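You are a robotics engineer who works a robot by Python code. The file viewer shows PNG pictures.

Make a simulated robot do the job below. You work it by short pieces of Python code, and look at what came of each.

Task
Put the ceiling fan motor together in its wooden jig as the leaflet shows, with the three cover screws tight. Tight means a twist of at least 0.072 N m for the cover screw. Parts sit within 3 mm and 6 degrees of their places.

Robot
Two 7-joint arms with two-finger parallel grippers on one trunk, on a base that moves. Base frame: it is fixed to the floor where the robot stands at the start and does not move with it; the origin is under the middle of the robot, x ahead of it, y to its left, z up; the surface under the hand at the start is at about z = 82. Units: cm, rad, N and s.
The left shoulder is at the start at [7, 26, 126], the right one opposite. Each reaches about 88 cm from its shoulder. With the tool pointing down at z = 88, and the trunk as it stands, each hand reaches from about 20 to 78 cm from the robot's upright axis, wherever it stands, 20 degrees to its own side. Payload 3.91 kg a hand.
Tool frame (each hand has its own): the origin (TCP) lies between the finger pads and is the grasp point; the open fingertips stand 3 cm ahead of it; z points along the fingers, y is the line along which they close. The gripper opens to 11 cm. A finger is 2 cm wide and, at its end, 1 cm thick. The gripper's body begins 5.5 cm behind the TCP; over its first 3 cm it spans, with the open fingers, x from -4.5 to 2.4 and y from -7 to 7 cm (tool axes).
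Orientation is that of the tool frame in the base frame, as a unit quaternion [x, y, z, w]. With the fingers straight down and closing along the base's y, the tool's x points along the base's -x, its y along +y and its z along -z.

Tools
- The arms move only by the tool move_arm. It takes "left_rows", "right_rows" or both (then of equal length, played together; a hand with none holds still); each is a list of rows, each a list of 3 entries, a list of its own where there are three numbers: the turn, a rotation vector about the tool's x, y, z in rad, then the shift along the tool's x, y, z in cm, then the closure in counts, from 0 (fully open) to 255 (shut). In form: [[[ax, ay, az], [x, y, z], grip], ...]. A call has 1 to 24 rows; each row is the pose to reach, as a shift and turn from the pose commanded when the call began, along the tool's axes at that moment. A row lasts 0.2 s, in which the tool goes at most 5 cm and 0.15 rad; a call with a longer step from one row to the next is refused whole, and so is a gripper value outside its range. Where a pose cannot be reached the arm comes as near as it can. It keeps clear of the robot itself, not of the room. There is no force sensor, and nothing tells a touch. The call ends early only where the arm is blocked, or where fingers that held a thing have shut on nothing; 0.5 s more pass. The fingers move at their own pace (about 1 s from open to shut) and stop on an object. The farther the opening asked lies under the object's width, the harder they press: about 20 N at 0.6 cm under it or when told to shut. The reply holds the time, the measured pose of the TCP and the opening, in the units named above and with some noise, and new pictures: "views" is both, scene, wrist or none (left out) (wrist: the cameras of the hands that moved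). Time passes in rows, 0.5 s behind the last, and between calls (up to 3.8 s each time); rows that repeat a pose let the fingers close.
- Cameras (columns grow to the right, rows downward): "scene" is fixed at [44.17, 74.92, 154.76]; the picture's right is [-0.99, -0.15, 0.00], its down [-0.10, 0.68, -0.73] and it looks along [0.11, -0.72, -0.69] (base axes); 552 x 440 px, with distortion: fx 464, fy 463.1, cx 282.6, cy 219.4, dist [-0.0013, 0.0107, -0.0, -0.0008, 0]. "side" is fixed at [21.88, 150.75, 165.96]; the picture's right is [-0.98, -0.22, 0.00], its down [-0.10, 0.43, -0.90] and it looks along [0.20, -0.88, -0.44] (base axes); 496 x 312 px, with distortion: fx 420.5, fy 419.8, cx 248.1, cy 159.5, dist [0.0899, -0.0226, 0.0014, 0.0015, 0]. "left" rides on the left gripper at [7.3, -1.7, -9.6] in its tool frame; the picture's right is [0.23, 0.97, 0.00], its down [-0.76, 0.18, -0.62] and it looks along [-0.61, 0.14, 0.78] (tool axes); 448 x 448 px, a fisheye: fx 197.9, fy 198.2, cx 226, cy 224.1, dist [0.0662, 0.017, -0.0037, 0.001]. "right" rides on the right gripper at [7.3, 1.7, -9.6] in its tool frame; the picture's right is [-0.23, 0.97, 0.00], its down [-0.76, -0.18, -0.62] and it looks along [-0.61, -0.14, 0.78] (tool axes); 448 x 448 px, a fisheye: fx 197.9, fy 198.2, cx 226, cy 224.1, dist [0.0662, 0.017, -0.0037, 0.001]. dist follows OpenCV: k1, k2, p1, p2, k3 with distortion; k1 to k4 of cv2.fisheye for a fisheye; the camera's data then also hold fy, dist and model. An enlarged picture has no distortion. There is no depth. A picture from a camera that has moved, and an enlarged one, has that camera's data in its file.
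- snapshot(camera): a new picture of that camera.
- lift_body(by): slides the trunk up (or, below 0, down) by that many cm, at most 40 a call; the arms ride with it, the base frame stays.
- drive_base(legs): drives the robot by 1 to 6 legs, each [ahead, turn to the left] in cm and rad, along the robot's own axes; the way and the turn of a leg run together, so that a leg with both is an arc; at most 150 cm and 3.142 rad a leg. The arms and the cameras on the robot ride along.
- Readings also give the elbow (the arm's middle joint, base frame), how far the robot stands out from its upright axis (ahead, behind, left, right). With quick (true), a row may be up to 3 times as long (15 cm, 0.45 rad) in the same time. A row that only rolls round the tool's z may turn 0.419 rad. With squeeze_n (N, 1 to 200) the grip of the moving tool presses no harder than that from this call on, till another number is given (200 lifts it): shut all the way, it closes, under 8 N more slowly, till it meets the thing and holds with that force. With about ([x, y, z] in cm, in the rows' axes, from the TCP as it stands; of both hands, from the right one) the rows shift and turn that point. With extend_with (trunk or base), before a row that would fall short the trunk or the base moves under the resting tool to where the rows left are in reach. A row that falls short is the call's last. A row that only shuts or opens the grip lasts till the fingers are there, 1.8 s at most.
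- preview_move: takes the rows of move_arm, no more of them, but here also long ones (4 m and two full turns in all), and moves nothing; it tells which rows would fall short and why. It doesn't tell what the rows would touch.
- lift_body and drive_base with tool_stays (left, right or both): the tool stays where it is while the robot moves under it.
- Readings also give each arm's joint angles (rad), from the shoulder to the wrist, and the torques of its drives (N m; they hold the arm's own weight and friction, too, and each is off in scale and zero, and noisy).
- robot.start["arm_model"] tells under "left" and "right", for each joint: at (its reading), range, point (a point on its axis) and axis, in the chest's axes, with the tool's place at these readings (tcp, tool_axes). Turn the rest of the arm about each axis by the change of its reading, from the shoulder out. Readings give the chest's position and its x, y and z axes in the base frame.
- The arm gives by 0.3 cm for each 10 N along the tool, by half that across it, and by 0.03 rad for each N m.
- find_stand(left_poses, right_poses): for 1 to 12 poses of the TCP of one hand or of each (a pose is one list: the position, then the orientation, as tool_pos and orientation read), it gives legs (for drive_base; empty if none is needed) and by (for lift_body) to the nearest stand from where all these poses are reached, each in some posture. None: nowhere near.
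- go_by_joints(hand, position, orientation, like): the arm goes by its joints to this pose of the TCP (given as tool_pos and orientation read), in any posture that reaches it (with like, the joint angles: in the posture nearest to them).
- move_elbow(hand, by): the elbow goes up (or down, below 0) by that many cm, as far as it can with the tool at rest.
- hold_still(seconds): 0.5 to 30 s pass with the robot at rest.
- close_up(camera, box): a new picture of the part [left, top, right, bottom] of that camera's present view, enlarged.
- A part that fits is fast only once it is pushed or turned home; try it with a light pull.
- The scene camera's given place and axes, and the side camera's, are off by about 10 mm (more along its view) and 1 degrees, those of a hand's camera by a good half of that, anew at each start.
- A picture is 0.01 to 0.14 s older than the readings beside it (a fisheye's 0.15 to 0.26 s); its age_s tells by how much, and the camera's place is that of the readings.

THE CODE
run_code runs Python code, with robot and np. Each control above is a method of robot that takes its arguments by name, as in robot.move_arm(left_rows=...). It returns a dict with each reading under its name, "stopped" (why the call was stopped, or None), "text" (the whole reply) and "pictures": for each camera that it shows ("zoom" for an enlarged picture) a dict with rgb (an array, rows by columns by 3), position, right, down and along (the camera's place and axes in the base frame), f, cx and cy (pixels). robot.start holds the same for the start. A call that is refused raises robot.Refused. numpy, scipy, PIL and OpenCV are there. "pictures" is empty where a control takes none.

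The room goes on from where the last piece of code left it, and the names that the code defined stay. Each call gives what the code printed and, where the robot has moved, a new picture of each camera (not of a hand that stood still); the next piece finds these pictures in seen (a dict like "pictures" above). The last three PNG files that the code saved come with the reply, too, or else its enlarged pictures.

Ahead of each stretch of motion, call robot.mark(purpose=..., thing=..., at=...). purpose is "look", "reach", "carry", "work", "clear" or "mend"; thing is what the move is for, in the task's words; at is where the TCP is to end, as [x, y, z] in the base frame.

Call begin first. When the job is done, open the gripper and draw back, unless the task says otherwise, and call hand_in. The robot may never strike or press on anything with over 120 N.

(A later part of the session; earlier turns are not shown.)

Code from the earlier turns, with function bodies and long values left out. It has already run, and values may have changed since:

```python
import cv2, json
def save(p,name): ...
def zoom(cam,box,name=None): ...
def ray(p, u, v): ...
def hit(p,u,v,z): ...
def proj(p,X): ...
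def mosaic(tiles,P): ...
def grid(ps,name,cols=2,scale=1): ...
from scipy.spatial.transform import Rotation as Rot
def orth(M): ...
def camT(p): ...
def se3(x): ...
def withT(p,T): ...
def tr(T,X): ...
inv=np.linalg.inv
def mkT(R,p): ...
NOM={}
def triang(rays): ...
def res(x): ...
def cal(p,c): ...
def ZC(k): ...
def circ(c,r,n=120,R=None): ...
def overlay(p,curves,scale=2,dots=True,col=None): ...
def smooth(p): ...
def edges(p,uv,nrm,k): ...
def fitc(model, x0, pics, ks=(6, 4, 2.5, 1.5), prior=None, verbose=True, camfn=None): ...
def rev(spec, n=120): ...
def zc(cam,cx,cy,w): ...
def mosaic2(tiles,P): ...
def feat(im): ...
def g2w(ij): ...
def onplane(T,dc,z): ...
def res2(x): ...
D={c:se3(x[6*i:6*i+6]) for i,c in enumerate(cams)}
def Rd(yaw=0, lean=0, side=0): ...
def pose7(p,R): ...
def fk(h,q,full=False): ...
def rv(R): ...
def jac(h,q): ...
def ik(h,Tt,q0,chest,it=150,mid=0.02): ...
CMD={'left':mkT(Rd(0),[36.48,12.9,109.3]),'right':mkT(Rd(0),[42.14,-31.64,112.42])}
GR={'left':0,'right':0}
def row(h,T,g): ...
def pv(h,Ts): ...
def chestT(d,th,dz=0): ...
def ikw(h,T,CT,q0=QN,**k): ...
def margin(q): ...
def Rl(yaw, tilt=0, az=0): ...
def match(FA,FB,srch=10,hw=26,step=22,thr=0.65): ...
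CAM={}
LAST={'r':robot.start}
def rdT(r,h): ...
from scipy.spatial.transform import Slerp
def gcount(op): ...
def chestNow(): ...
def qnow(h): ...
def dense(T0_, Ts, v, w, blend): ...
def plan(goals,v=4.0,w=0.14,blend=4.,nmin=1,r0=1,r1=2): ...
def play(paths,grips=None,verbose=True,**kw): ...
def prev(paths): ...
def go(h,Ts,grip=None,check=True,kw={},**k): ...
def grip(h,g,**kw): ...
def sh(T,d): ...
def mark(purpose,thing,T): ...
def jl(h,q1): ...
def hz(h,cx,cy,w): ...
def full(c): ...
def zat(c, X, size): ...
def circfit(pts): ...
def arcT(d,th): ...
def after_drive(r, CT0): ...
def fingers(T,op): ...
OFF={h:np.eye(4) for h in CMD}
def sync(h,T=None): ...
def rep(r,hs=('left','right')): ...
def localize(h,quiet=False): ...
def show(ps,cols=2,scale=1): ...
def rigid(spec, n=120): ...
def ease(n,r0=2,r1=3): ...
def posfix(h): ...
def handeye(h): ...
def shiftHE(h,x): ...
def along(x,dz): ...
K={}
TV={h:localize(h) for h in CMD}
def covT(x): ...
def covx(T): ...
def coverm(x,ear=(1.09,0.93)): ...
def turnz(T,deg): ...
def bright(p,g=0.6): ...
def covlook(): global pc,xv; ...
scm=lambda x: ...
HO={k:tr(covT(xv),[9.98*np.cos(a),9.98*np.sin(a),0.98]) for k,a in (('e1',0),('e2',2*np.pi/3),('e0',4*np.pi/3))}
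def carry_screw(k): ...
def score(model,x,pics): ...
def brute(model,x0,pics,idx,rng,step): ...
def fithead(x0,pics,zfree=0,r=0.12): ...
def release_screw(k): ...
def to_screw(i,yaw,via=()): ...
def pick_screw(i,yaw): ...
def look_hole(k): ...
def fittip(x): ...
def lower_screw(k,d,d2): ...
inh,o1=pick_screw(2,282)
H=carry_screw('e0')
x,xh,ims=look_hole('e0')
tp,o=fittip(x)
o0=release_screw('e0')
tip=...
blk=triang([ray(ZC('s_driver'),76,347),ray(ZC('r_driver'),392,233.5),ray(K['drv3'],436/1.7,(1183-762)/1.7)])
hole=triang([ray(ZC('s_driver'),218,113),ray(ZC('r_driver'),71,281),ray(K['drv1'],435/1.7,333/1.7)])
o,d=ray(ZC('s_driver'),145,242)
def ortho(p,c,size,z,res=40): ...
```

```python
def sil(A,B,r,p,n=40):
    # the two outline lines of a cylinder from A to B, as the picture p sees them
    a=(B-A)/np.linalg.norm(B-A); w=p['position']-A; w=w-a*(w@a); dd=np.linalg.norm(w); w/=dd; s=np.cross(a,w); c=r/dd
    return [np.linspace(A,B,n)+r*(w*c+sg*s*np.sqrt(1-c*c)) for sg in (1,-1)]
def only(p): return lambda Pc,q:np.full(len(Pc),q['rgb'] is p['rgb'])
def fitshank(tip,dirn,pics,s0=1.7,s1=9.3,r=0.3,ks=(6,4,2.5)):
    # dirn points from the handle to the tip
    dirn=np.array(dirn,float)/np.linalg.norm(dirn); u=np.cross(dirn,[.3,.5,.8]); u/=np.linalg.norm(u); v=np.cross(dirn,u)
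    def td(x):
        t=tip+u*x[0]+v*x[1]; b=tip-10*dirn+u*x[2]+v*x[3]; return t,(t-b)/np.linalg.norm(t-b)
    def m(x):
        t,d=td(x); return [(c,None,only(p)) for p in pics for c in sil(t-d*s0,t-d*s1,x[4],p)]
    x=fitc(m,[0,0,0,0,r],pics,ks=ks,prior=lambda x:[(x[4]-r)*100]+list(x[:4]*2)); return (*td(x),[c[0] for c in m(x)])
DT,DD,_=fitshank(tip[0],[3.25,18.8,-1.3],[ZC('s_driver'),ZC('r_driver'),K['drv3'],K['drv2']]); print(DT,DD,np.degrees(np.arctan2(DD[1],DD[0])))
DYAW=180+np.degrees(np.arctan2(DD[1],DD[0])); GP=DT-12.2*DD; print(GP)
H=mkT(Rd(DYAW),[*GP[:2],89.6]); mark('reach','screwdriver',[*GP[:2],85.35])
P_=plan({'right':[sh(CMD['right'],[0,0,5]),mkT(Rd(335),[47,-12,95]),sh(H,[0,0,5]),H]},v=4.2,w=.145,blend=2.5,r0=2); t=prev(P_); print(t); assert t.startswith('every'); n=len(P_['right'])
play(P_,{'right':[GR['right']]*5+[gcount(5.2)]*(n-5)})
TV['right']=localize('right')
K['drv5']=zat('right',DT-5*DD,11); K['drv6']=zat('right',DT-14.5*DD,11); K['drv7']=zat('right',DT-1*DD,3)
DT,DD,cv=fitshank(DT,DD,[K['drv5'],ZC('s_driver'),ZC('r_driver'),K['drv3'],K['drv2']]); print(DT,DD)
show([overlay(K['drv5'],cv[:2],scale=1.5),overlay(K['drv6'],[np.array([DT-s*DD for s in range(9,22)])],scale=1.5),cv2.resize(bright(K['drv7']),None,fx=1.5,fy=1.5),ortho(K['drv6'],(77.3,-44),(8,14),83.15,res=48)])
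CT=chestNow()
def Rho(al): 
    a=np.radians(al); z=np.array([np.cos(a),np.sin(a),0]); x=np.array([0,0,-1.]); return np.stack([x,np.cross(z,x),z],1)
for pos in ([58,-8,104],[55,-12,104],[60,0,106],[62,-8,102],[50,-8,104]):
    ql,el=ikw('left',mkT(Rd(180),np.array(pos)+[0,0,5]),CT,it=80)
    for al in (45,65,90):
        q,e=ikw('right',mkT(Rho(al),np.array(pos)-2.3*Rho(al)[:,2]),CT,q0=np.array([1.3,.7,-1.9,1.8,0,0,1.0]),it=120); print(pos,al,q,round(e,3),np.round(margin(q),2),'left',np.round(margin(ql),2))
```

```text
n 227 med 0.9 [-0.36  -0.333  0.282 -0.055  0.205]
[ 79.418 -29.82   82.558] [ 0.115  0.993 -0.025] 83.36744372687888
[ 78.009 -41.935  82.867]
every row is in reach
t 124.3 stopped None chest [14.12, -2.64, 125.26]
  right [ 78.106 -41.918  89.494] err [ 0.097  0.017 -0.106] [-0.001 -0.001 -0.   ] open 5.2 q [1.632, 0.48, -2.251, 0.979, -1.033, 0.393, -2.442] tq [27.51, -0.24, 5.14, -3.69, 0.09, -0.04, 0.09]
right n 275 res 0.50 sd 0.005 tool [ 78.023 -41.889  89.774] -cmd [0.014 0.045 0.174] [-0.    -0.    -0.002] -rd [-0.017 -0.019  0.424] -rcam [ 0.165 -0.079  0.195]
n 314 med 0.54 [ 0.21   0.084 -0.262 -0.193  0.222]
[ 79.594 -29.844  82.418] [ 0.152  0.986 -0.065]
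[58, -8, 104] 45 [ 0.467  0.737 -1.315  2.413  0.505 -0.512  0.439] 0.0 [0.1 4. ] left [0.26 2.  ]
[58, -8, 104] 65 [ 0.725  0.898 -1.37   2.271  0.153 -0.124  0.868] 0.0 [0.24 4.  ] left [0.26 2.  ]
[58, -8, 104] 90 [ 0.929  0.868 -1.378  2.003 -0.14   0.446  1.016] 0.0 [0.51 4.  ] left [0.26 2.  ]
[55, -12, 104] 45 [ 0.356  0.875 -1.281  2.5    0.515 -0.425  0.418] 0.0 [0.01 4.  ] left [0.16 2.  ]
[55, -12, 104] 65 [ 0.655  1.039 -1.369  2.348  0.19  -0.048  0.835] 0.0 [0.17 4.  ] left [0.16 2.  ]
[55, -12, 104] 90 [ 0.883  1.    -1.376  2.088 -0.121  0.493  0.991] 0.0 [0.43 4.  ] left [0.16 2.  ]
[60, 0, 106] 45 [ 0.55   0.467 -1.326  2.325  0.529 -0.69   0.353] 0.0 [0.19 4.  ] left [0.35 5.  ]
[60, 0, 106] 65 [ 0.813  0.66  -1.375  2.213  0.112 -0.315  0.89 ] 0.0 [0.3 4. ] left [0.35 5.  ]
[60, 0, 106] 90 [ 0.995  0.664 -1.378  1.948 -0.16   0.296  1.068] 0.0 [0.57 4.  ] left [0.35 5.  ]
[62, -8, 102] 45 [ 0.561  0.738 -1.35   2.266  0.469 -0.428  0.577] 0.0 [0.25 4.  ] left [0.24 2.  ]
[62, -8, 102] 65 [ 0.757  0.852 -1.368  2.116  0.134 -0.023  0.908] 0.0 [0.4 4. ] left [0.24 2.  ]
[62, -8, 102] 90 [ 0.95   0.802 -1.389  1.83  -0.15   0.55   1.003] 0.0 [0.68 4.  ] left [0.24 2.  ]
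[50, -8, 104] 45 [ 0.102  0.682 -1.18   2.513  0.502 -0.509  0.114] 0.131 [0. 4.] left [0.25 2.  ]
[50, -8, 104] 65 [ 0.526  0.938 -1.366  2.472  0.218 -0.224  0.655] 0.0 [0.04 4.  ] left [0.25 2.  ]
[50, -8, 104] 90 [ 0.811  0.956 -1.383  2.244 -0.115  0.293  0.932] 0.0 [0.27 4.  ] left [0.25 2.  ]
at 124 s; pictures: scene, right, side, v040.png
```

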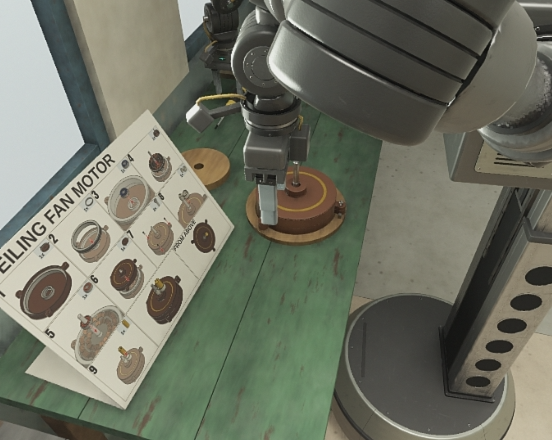

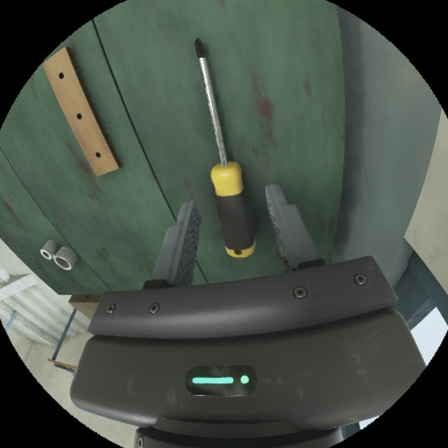

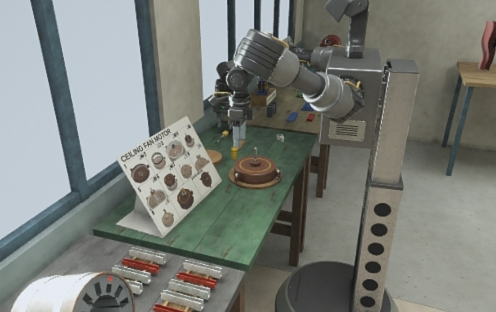

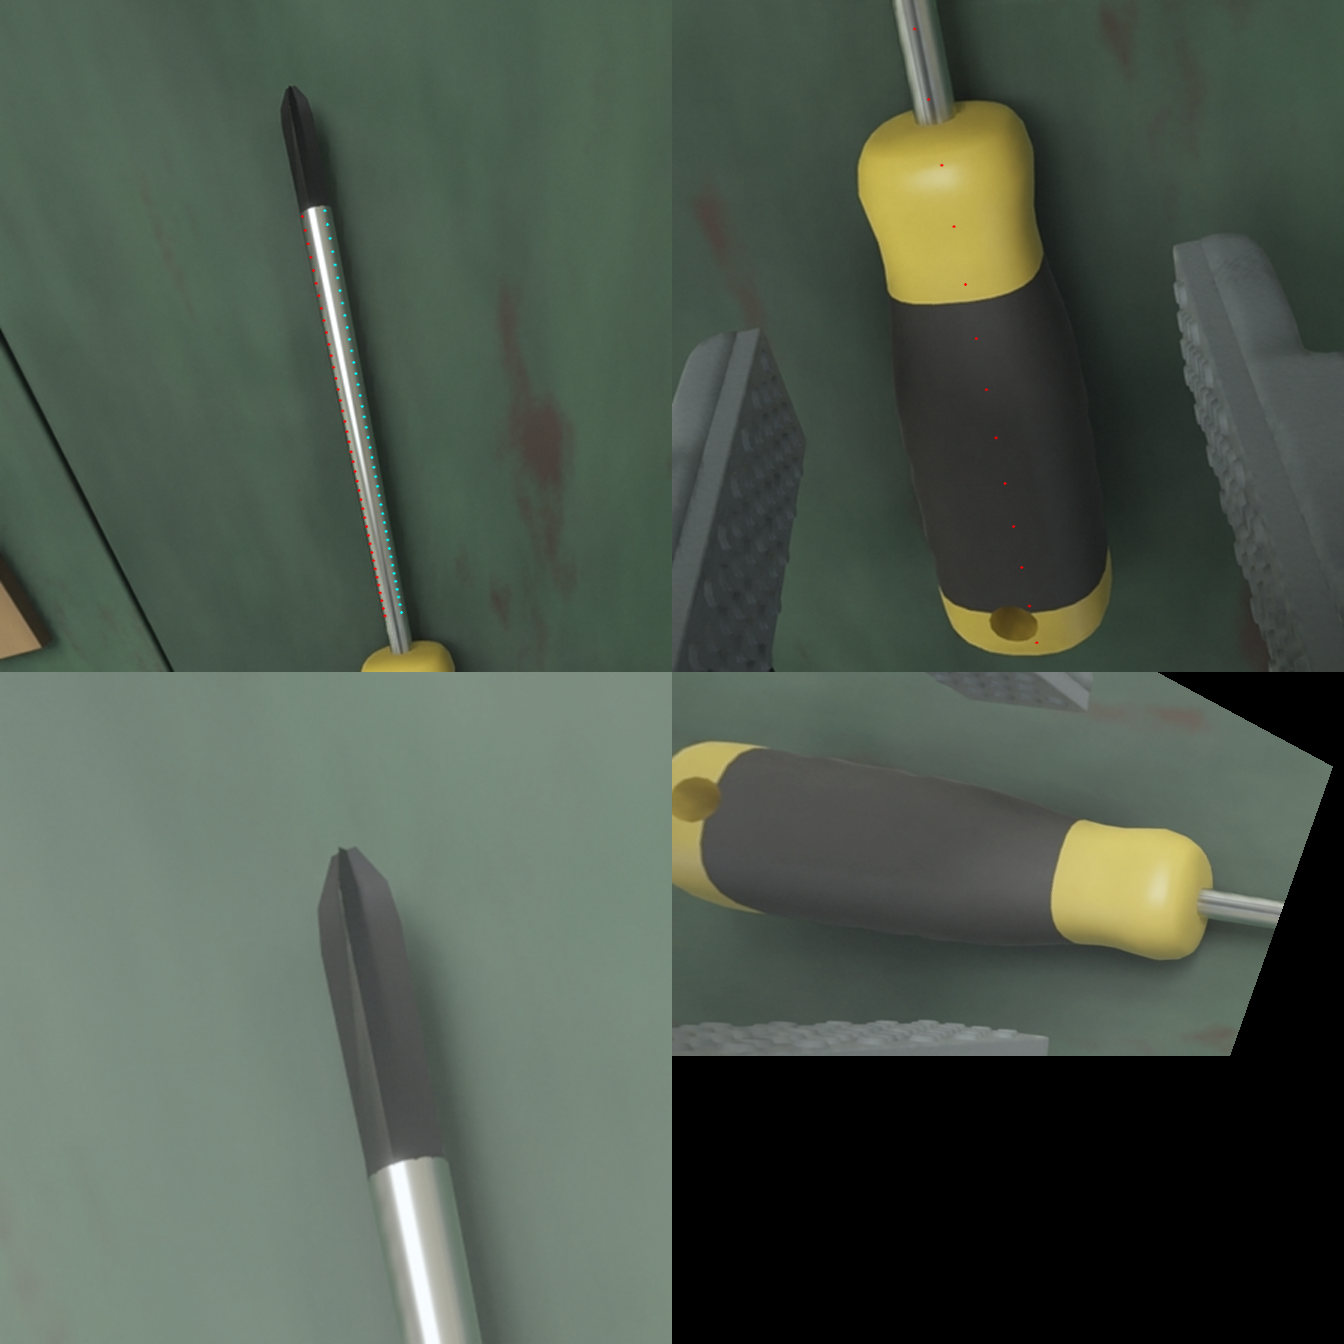

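```python
tp_=triang([ray(ZC('s_driver'),61,375),ray(ZC('r_driver'),419,231),ray(K['drv3'],501/1.7,(1392-762)/1.7),ray(K['drv7'],347/1.5,176/1.5)]); print(tp_)
jn=triang([ray(ZC('s_driver'),145,242),ray(K['drv6'],263/1.5,115/1.5)]); print(jn)
hole=triang([ray(ZC('s_driver'),218,113),ray(ZC('r_driver'),71,281),ray(K['drv1'],435/1.7,333/1.7),ray(K['drv6'],341/1.5,624/1.5)]); print('hole',hole)
DT=tp_[0]; DD=DT-jn[0]; print(np.linalg.norm(DD)); DD/=np.linalg.norm(DD); print(DD,np.degrees(np.arctan2(DD[1],DD[0])))
hv=hole[0]-DT; s=-hv@DD; hv=hv+s*DD; print(s,hv,np.linalg.norm(hv))
# width of the handle along its axis, from three views
def strip(p,t,d,s0=-1,s1=22,hw=2.5,res=60):
    w=p['position']-t; w-=d*(w@d); w/=np.linalg.norm(w); sd=np.cross(d,w)
    a,b=np.meshgrid(np.arange(-hw*res,hw*res+1)/res,np.arange(s0*res,s1*res)/res,indexing='ij')
    im=mosaic2([p],t-b[...,None]*d+a[...,None]*sd); im=(255*(im/255.)**.7).astype(np.uint8)
    for k in range(int(np.ceil(s0)),int(s1)):
        for y in np.arange(-2,2.1,.5):
            if abs(y)<hw: cv2.circle(im,(int((k-s0)*res),int((y+hw)*res)),2 if k%5==0 else 1,(255,0,0),-1)
    return im
show([strip(q,DT,DD) for q in (K['drv5'],K['drv6'],K['drv1'],ZC('r_driver'))],cols=1,scale=1.3)
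zc('right',224,224,100);
```

```text
(array([ 79.644, -29.894,  82.205]), [np.float64(0.0832035518729614), np.float64(0.08591537433025259), np.float64(0.02275472020341578), np.float64(0.010212262120314876)])
(array([ 78.099, -39.989,  82.969]), [np.float64(0.033008853314715286), np.float64(0.03300885331471844)])
hole (array([ 76.441, -48.674,  84.995]), [np.float64(0.01799276699147586), np.float64(0.02657050159749174), np.float64(0.01396909228504868), np.float64(0.018159235140031857)])
10.240727075838388
[ 0.151  0.986 -0.075] 81.30091932616759
19.204025750575184 [-0.307  0.15   1.356] 1.3985380726951546
at 124 s; pictures: v041.png
```

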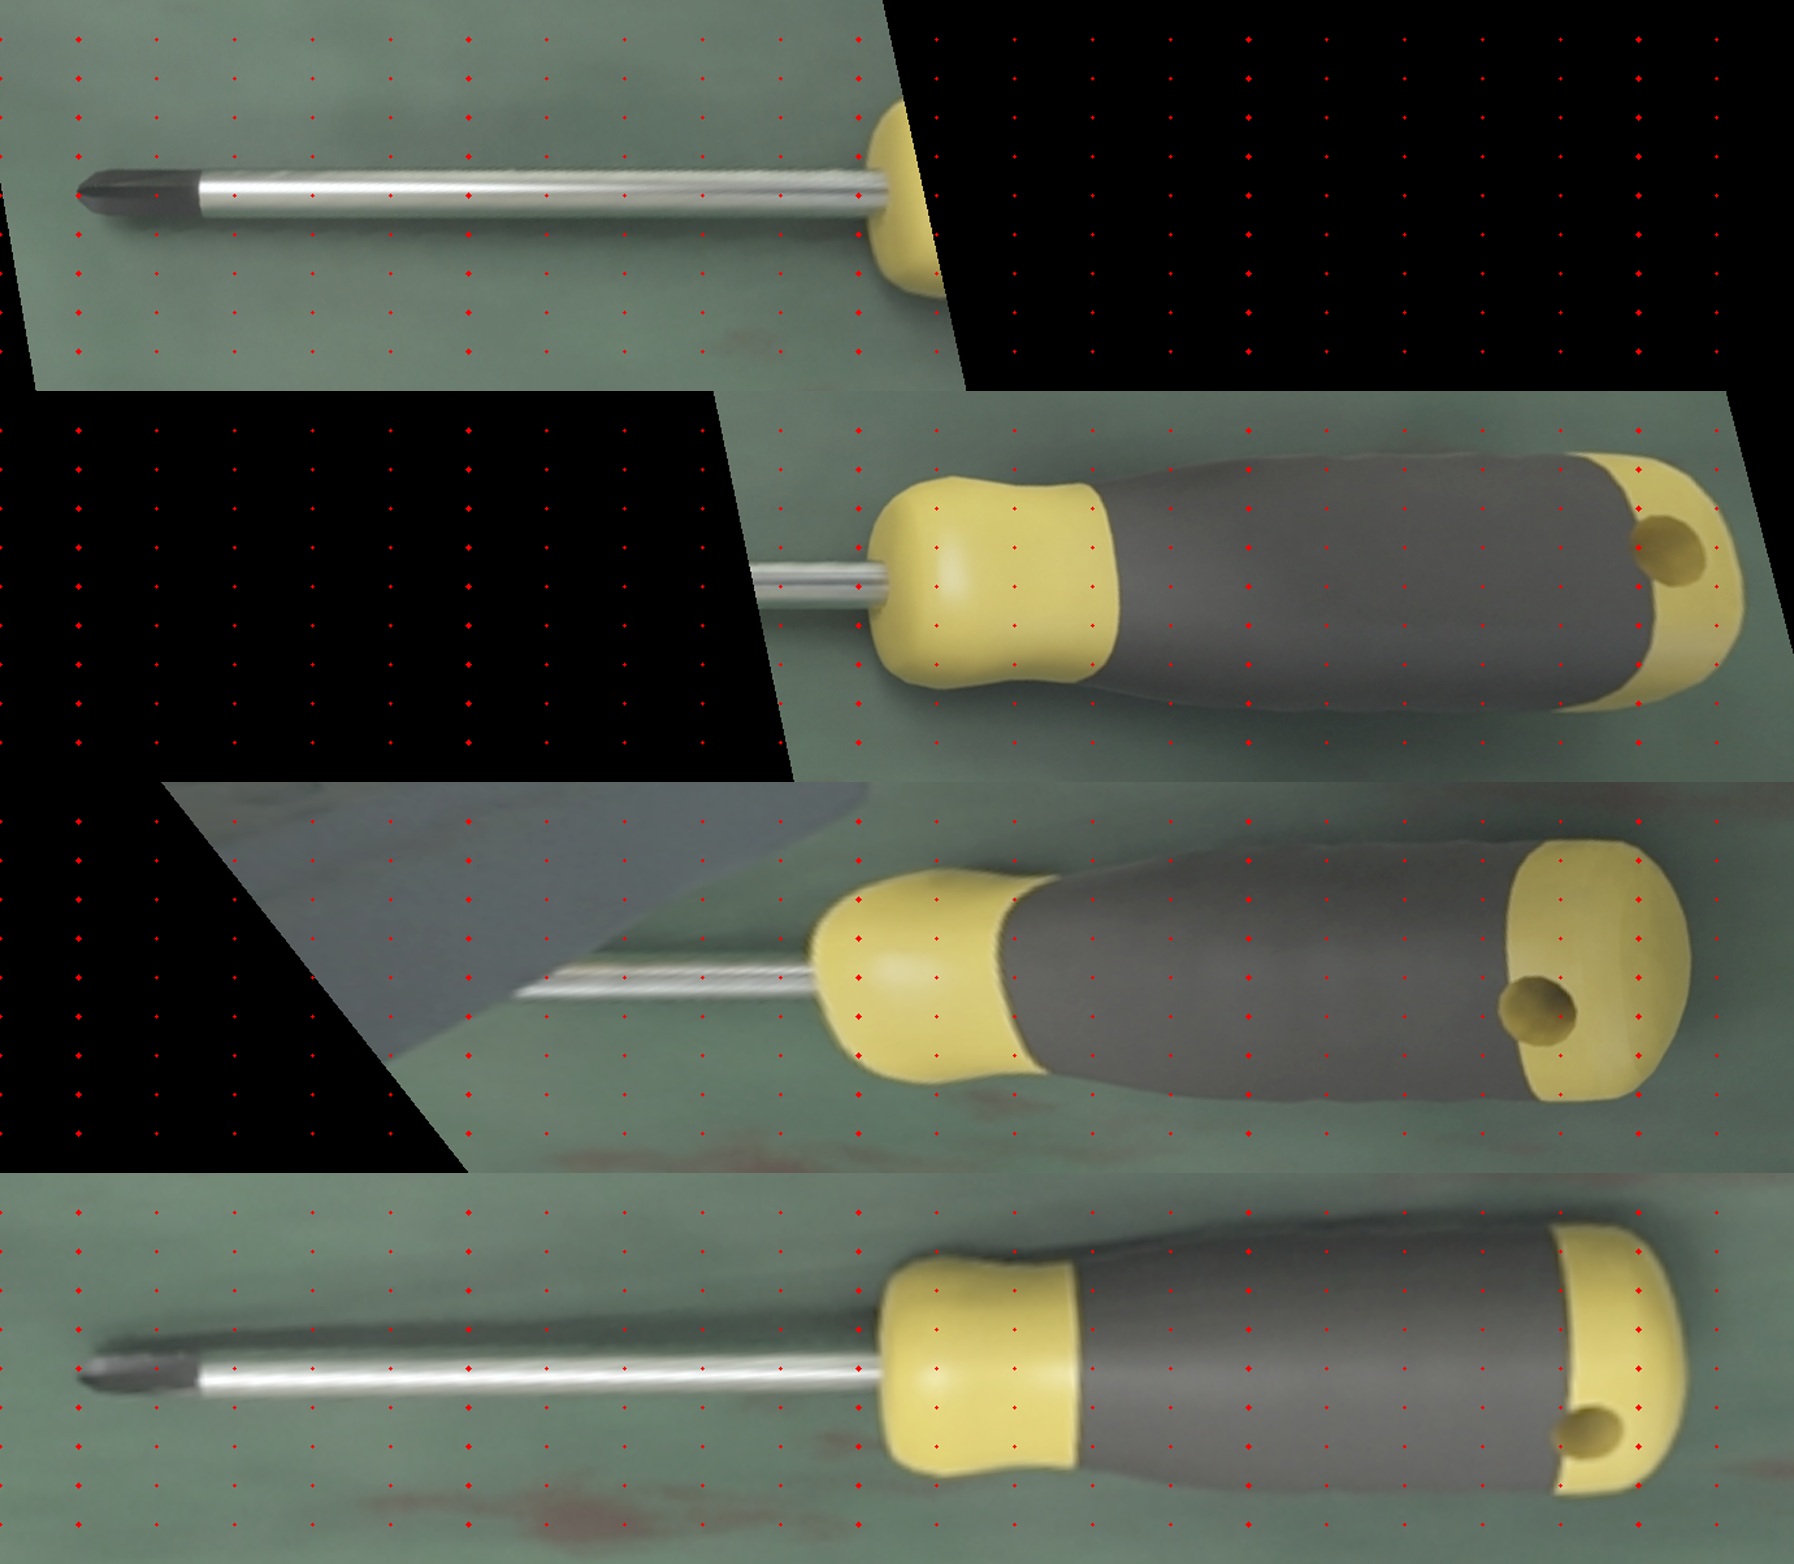

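```python
DT0,DD0=DT.copy(),DD.copy(); DYAW=261.3
posfix('right'); GD=mkT(Rd(DYAW),[77.77,-41.87,85.5])
P_=plan({'right':[sh(GD,[0,0,2.8]),GD]},v=1.5,r1=1,blend=.6)['right']
play({'right':P_+[GD]},{'right':[GR['right']]*len(P_)+[255]})
TV['right']=localize('right'); GDV=TV['right'].copy()
pa=[zat('right',DT-5*DD,11),zat('right',DT-14.5*DD,11)]
show([strip(q,DT,DD) for q in pa],cols=1)
assert 2.2<LAST['r']['right_opening']<3.5
def Rp(yaw,pitch): return Rd(yaw)@Rot.from_euler('y',-pitch,degrees=True).as_matrix()
print(np.round(Rp(90,90),2),np.round(Rho(90),2))
tin=tr(inv(GDV),DT); din=GDV[:3,:3].T@DD; print(tin,din)
pit=90-np.degrees(np.arctan2(din[2],din[0])); HOV=mkT(Rp(90,pit),[57.6,-10.5,92]); HOV[:3,3]-=HOV[:3,:3]@tin
LH=mkT(Rd(180),[57.6,-10.5,92+20.5+3.27+1.5])
KEY=[sh(GD,[-1,0,8]),mkT(Rp(200,30),[68,-33,103]),mkT(Rp(140,60),[62,-22,104.5]),HOV]
pr=plan({'right':KEY},v=4,w=.14,blend=4,r0=2,r1=3)['right']; n=len(pr); print(n)
pl=plan({'left':[sh(LH,[0,7,1.5]),LH]},v=3.5,r0=2,r1=3)['left']; pl=[CMD['left']]*(n-len(pl)+2)+pl; pr=pr+[pr[-1]]*2
print(prev({'right':pr,'left':pl})); print(np.array([tr(T,tin) for T in pr[::3]]))
```

```text
t 126.3 stopped None chest [14.14, -2.67, 125.11]
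  right [ 77.82  -41.903  85.608] err [ 0.05  -0.033  0.108] [ 0.002  0.001 -0.001] open 2.65 q [1.527, 0.464, -2.197, 0.892, -1.019, 0.356, -2.45] tq [26.54, -0.07, 4.62, -3.15, 0.01, -0.03, 0.03]
right n 203 res 0.46 sd 0.004 tool [ 77.722 -41.818  85.3  ] -cmd [-0.048  0.052 -0.2  ] [ 0.001 -0.    -0.002] -rd [-0.018  0.082  0.01 ] -rcam [-0.009  0.14   0.093]
[[-0. -1.  0.]
 [-0.  0.  1.]
 [-1.  0. -0.]] [[ 0. -1.  0.]
 [ 0.  0.  1.]
 [-1.  0.  0.]]
[12.076  0.073  3.102] [ 0.997 -0.002  0.075]
30
right hand would fall short: row 10, 11, 12, 13, 14 (row 10: joint 3, 5 at its end (1 is at the shoulder); short by 0.5 cm and 0.052 rad; another posture of the arm reaches the last pose; with extend_with the robot looks for a place from which the rows are in reach)
[[ 79.509 -29.944  83.678]
 [ 78.912 -29.434  90.771]
 [ 79.067 -28.783  91.962]
 [ 77.88  -29.345  93.284]
 [ 75.215 -29.538  93.893]
 [ 71.475 -27.976  93.056]
 [ 66.818 -25.613  92.557]
 [ 62.627 -21.32   92.17 ]
 [ 59.606 -15.608  91.899]
 [ 57.789 -11.055  91.975]
 [ 57.6   -10.5    92.   ]]
at 126 s; pictures: scene, right, side, v042.png
```

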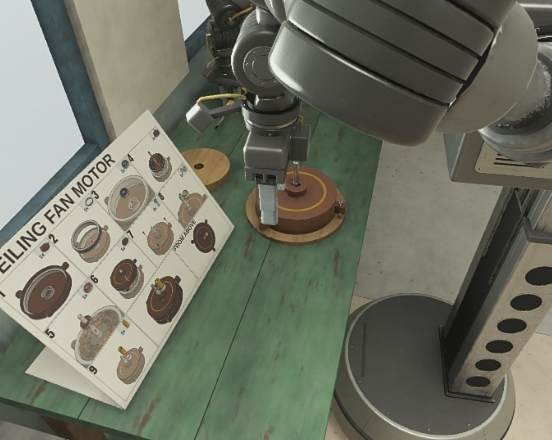

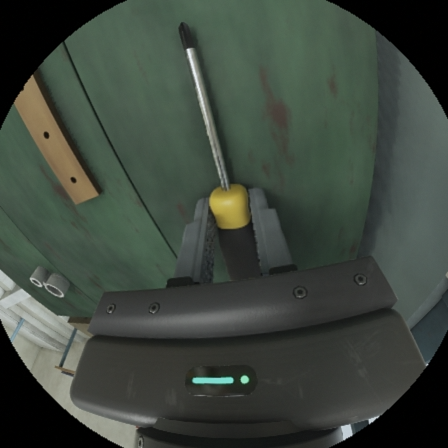

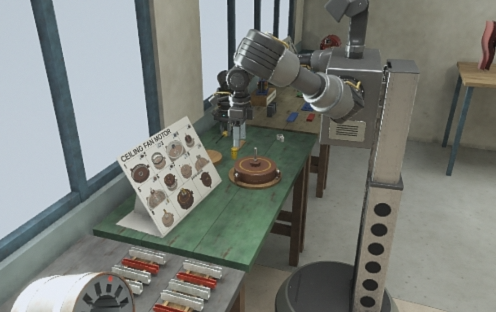

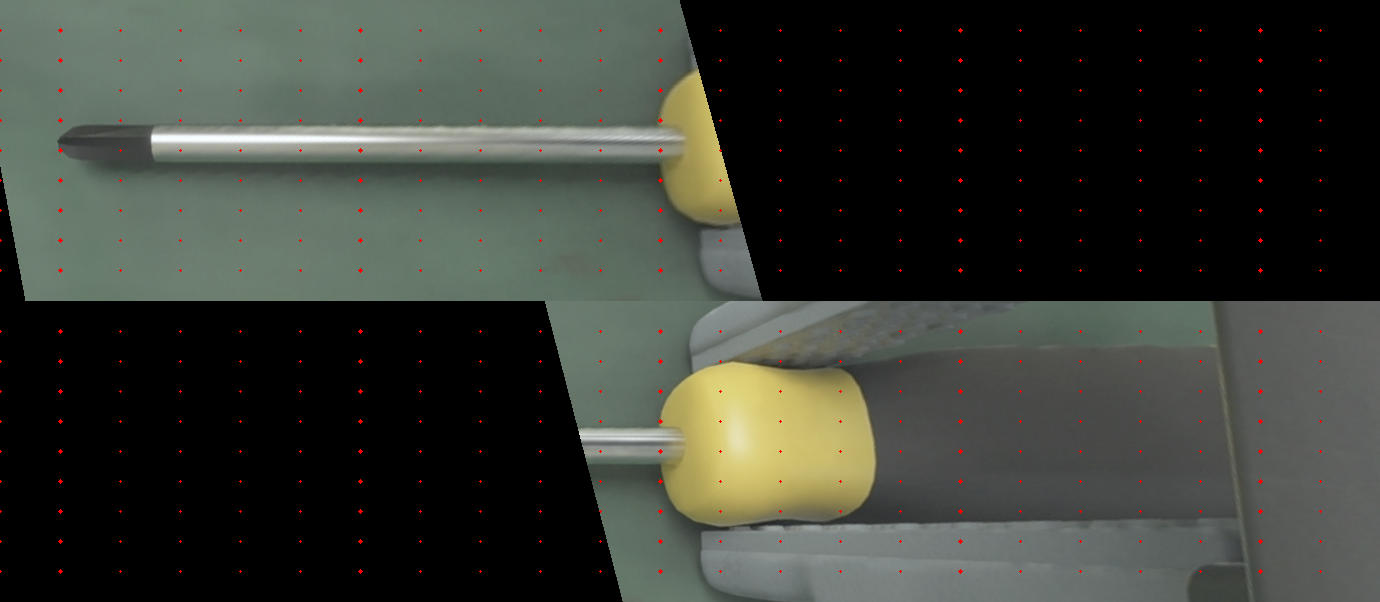

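```python
sl=Slerp([0,1],Rot.from_matrix([GD[:3,:3],HOV[:3,:3]])); Rm=sl(0.5).as_matrix(); print(Rm,np.degrees(np.linalg.norm(rv(GD[:3,:3].T@HOV[:3,:3]))))
KEY=[sh(GD,[-2,0,9]),mkT(Rm,[66,-28,102]),HOV]
pr=plan({'right':KEY},v=4,w=.145,blend=5,r0=2,r1=2)['right']; n=len(pr); print(n)
pl=plan({'left':[sh(LH,[0,7,1.5]),LH]},v=3.5,r0=2,r1=3)['left']; pl=[CMD['left']]*(n-len(pl))+pl
t=prev({'right':pr,'left':pl}); print(t)
tips=np.array([tr(T,tin) for T in pr]); ends=np.array([tr(T,tin-20.5*din) for T in pr]); print(np.c_[tips,ends,[T[:3,3] for T in pl]][::2])
if t.startswith('every') and tips[:,0].max()<86 and Rm[0,0]>0:
    mark('carry','screwdriver',HOV)
    play({'right':pr,'left':pl},{'left':gcount(5.2)})
    TV['left']=localize('left'); TV['right']=localize('right')
    t_=tr(TV['right'],tin); d_=TV['right'][:3,:3]@din; print(t_,d_)
    pa=[zat('left',t_-16*d_,12),zat('right',t_-7*d_,15),zat('scene',t_-10*d_,24),zat('side',t_-10*d_,34)]
    show([strip(q,t_,d_) for q in pa],cols=1,scale=1.2)
```

```text
[[ 0.764 -0.058 -0.642]
 [ 0.38  -0.764  0.521]
 [-0.521 -0.642 -0.562]] 173.62377845263654
27
right hand would fall short: row 9, 10, 11, 12, 13 (row 9: joint 3, 5 at its end (1 is at the shoulder); short by 0.8 cm and 0.07 rad; another posture of the arm reaches the last pose; with extend_with the robot looks for a place from which the rows are in reach)
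[[ 79.389 -29.944  83.654  76.337 -50.156  85.196  53.     27.    113.   ]
 [ 78.111 -29.794  89.501  74.797 -49.964  91.065  53.     27.    113.   ]
 [ 77.662 -28.277  92.248  71.593 -47.755  94.259  53.     27.    113.   ]
 [ 77.448 -26.516  93.003  68.024 -44.434  96.223  53.     27.    113.   ]
 [ 76.893 -25.037  93.472  64.786 -40.795  98.507  53.     27.    113.   ]
 [ 75.899 -23.755  93.728  61.99  -36.92  101.04   53.     27.    113.   ]
 [ 74.403 -22.57   93.857  59.714 -32.912 103.733  53.163  25.919 113.205]
 [ 72.492 -21.266  93.557  58.105 -28.773 106.084  53.978  20.514 114.227]
 [ 70.22  -19.698  92.789  57.194 -24.578 107.847  54.957  14.027 115.454]
 [ 67.503 -17.909  92.162  56.79  -20.577 109.435  55.935   7.541 116.681]
 [ 64.426 -15.826  91.782  56.799 -16.867 110.782  56.913   1.055 117.908]
 [ 61.107 -13.392  91.712  57.099 -13.517 111.816  57.574  -5.444 118.284]
 [ 58.228 -11.047  91.921  57.474 -11.008 112.407  57.6    -9.603 117.462]
 [ 57.6   -10.5    92.     57.56  -10.5   112.5    57.6   -10.5   117.27 ]]
at 126 s; pictures: scene, side
```

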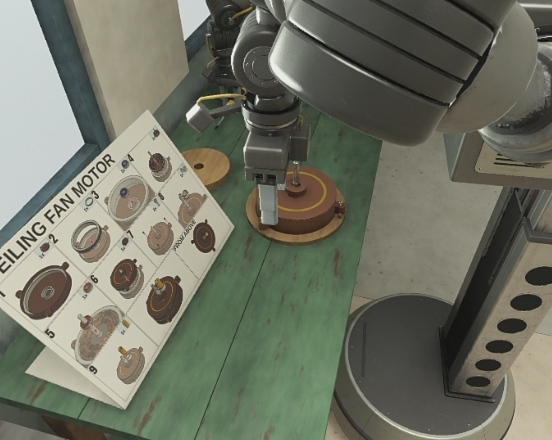

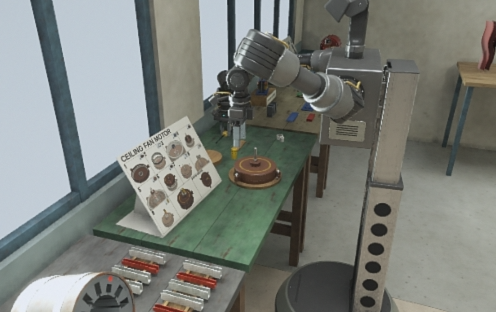

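```python
KEY=[sh(GD,[-1,0,7])]; a,b=KEY[0][:3,3],HOV[:3,3]
for u in np.linspace(0,1,9)[1:]:
    p_=a+(b-a)*np.array([1-(1-u)**1.6,u,1-(1-u)**1.5]); KEY.append(mkT(Rl(DYAW+(90-DYAW)*u,pit*u**1.4,90),p_))
print(np.abs(KEY[-1]-HOV).max())
pr=plan({'right':KEY},v=4,w=.145,blend=5,r0=2,r1=2)['right']; n=len(pr); print(n)
pl=plan({'left':[sh(LH,[0,7,1.5]),LH]},v=3.5,r0=2,r1=3)['left']; pl=[CMD['left']]*(n-len(pl))+pl
t=prev({'right':pr,'left':pl}); print(t)
tips=np.array([tr(T,tin) for T in pr]); ends=np.array([tr(T,tin-20.5*din) for T in pr]); print(np.c_[tips,ends,[T[:3,3] for T in pl]][::2])
if t.startswith('every') and tips[:,0].max()<86:
    mark('carry','screwdriver',HOV)
    play({'right':pr,'left':pl},{'left':gcount(5.2)})
    TV['left']=localize('left'); TV['right']=localize('right')
    t_=tr(TV['right'],tin); d_=TV['right'][:3,:3]@din; print(t_,d_)
    pa=[zat('left',t_-16*d_,12),zat('right',t_-7*d_,15),zat('scene',t_-10*d_,24),zat('side',t_-10*d_,34)]
    show([strip(q,t_,d_) for q in pa],cols=1,scale=1.2)
```

```text
1.6035645865723593e-16
28
every row is in reach
[[ 79.481 -29.944  83.713  76.428 -50.156  85.255  53.     27.    113.   ]
 [ 78.833 -29.538  89.315  74.792 -49.591  90.651  53.     27.    113.   ]
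 [ 79.175 -27.855  91.931  70.043 -46.207  92.212  53.     27.    113.   ]
 [ 79.34  -26.873  94.065  65.587 -42.056  93.291  53.     27.    113.   ]
 [ 79.069 -26.524  95.758  61.796 -37.495  94.523  53.     27.    113.   ]
 [ 78.255 -26.515  96.776  58.733 -32.735  96.093  53.     27.    113.   ]
 [ 76.844 -26.491  97.     56.432 -28.036  98.095  53.     27.    113.   ]
 [ 74.84  -26.102  96.49   54.886 -23.65  100.498  53.489  23.757 113.614]
 [ 72.294 -25.072  95.448  54.058 -19.779 103.173  54.467  17.271 114.841]
 [ 69.312 -23.185  94.121  53.903 -16.594 105.927  55.446  10.784 116.068]
 [ 66.035 -20.412  92.866  54.344 -14.132 108.491  56.424   4.298 117.295]
 [ 62.623 -16.862  92.01   55.299 -12.329 110.613  57.351  -2.19  118.385]
 [ 59.308 -12.752  91.766  56.729 -11.057 112.032  57.6    -7.931 117.821]
 [ 57.627 -10.536  91.994  57.547 -10.508 112.494  57.6   -10.459 117.279]]
t 133.0 stopped None chest [14.1, -2.67, 125.27]
  right [ 57.6   -12.773 104.248] err [-0.073 -0.088 -0.027] [ 0.006 -0.001  0.003] open 2.65 q [0.918, 0.929, -1.306, 2.033, -0.248, 0.447, 1.018] tq [16.78, 4.02, 9.38, 3.38, 2.03, 0.71, 0.01]
  left [ 57.888 -10.632 117.268] err [ 0.288 -0.132 -0.002] [-0.002 -0.002  0.002] open 5.25 q [2.257, -0.182, -1.831, 1.576, -1.161, 0.668, 0.246] tq [17.5, 8.52, 5.75, -1.97, 0.01, -0.07, 0.15]
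left n 329 res 0.53 sd 0.010 tool [ 57.552 -10.463 117.278] -cmd [-0.048  0.037  0.008] [0.001 0.    0.003] -rd [-0.208 -0.013 -0.142] -rcam [ 0.119 -0.004 -0.043]
few matches 0
Traceback (most recent call last):
  File "code59", line 13, in <module>
    TV['left']=localize('left'); TV['right']=localize('right')
                                             ~~~~~~~~^^^^^^^^^
  File "code26", line 15, in localize
    def localize(h,quiet=False): return _loc(h,init=OFF[h]@rdT(LAST['r'],h)@NOM[h]@D[h],quiet=quiet)
                                        ~~~~^^^^^^^^^^^^^^^^^^^^^^^^^^^^^^^^^^^^^^^^^^^^^^^^^^^^^^^^
  File "code17", line 38, in localize
    sd=np.sqrt(np.diag(inv(so.jac.T@so.jac)))
                           ^^
UnboundLocalError: cannot access local variable 'so' where it is not associated with a value
at 133 s; pictures: scene, right, left, side, 751_zoom.png, 752_zoom.png, 753_zoom.png
```

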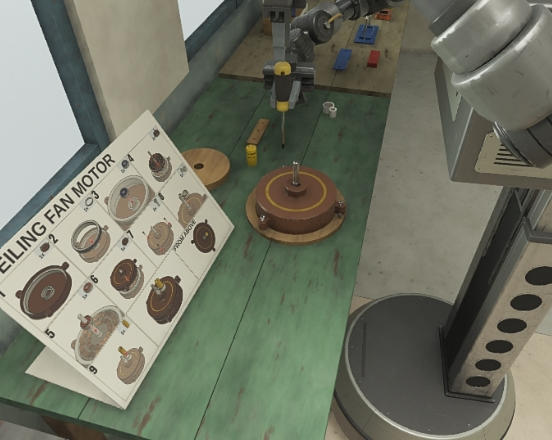

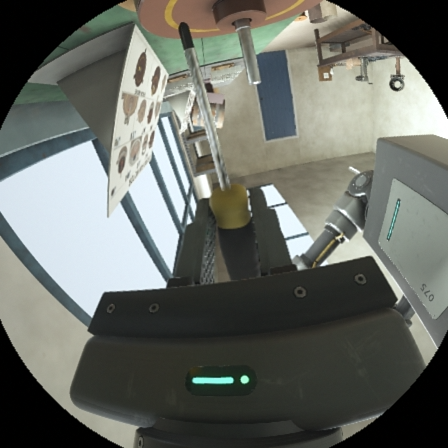

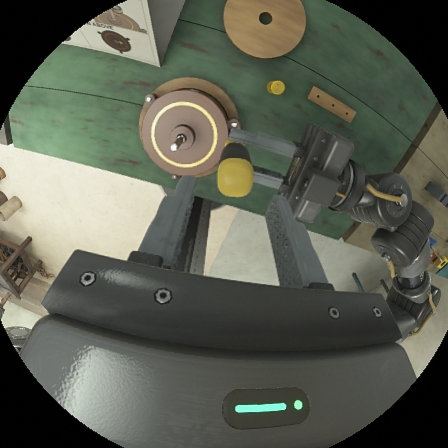

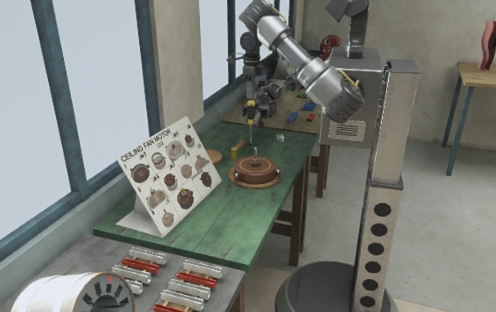

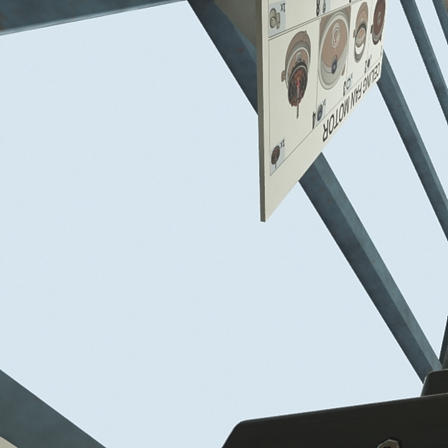

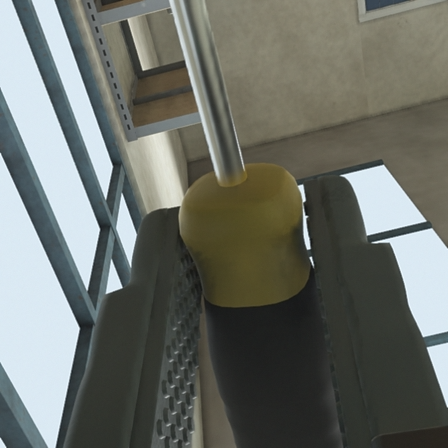

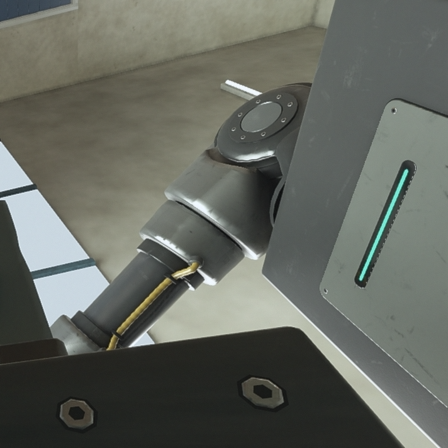

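```python
PRD=pr
TV['right']=OFF['right']@rdT(LAST['r'],'right'); CAM['right']=TV['right']@NOM['right']@D['right']
t_=tr(TV['right'],tin); d_=TV['right'][:3,:3]@din; print(t_,d_)
pa=[zat('left',t_-16*d_,9),zat('right',t_-7*d_,15),zat('scene',t_-10*d_,24),zat('side',t_-10*d_,34)]
show([strip(q,t_,d_) for q in pa],cols=1,scale=1.2)
show([pa[0],zat('left',t_,4)],scale=2)
```

```text
[ 57.531 -10.511  91.987] [ 0.003  0.006 -1.   ]
at 133 s; pictures: v043.png, v044.png
```

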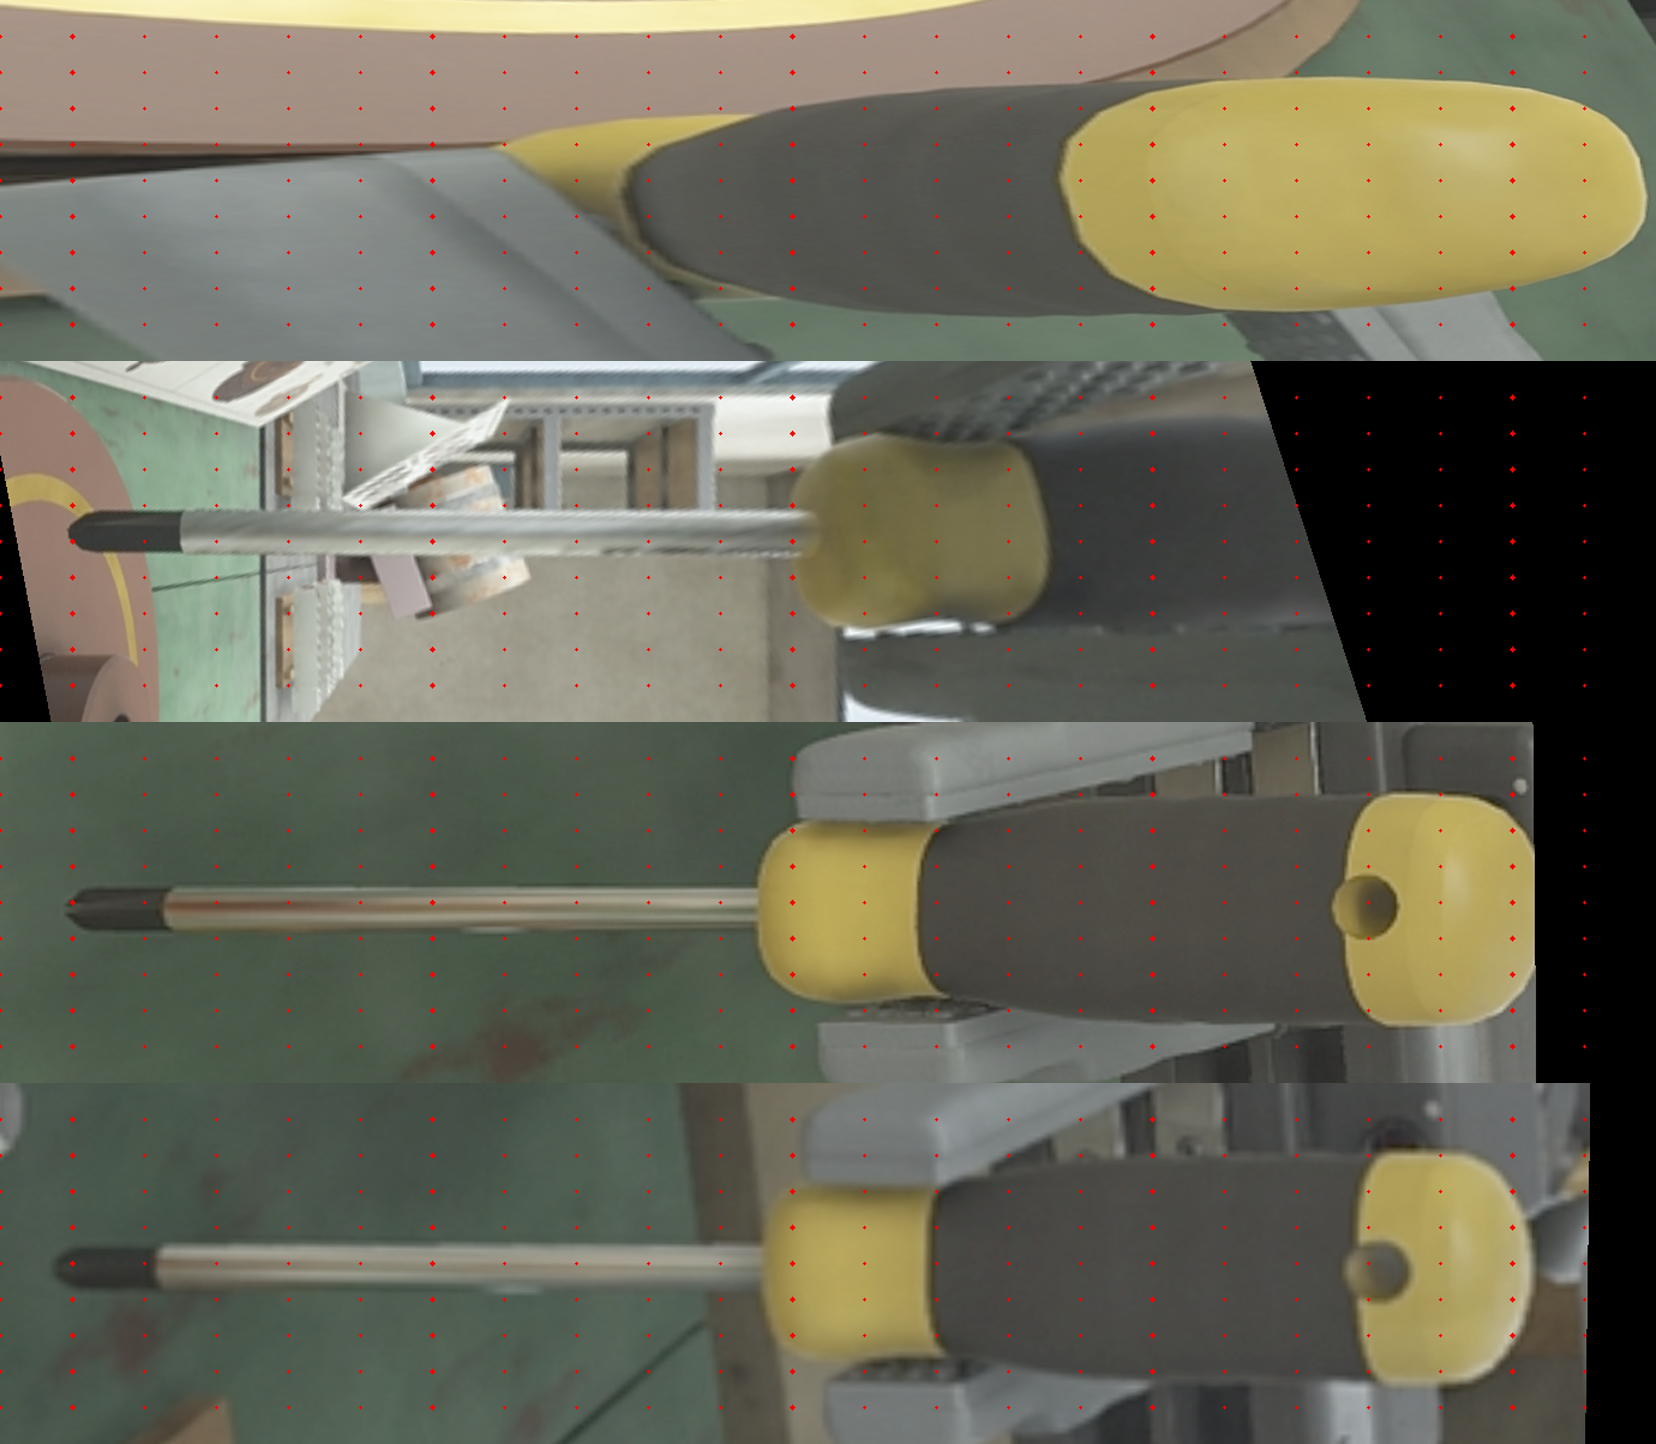

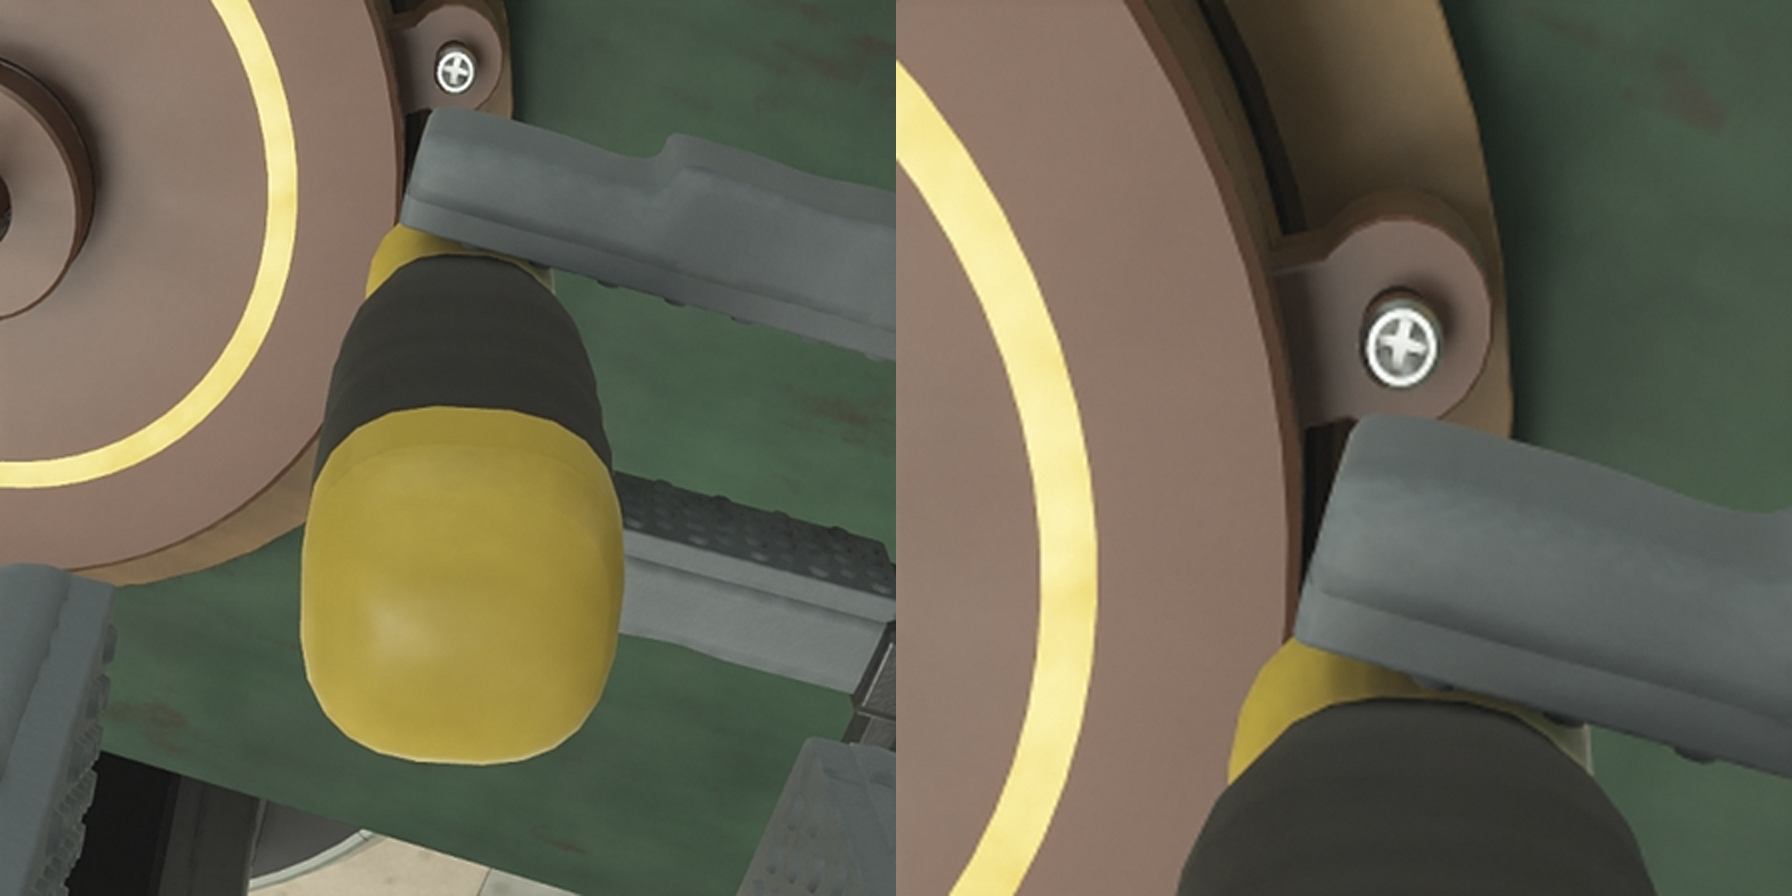

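```python
posfix('left'); GLd=mkT(Rd(180),[57.62,-10.81,109.15])
mark('reach','screwdriver',GLd)
P_=plan({'left':[sh(GLd,[0,0,6.8]),GLd]},v=2,r1=2,blend=.6)['left']
t=prev({'left':P_}); print(t); assert t.startswith('every')
play({'left':P_+[GLd]},{'left':[GR['left']]*len(P_)+[255]})
TV['left']=localize('left')
def drvlook(tl=(0,0,17.2),dl=(0,0,1),cams=('left','scene','side')):
    t_=tr(TV['left'],tl); d_=TV['left'][:3,:3]@np.array(dl,float); print(t_,d_)
    pa=[zat(c,t_-10*d_,{'left':10,'scene':24,'side':34}[c]) for c in cams]
    return [strip(q,t_,d_,s0=-2) for q in pa]
show(drvlook(),cols=1,scale=1.2)
```

```text
every row is in reach
t 135.7 stopped None chest [14.12, -2.68, 125.27]
  left [ 57.81  -10.925 108.976] err [ 0.19  -0.115 -0.174] [-0.    -0.002  0.002] open 2.92 q [2.11, -0.213, -1.897, 1.632, -1.091, 0.497, 0.316] tq [18.12, 6.68, 7.13, -1.31, 0.36, -0.06, 0.13]
left n 290 res 0.46 sd 0.010 tool [ 57.592 -10.832 109.118] -cmd [-0.028 -0.022 -0.032] [ 0.003 -0.001  0.004] -rd [-0.138 -0.052 -0.002] -rcam [ 0.071  0.041 -0.043]
[ 57.602 -10.788  91.918] [ 0.001  0.003 -1.   ]
at 136 s; pictures: scene, left, side, v045.png
```

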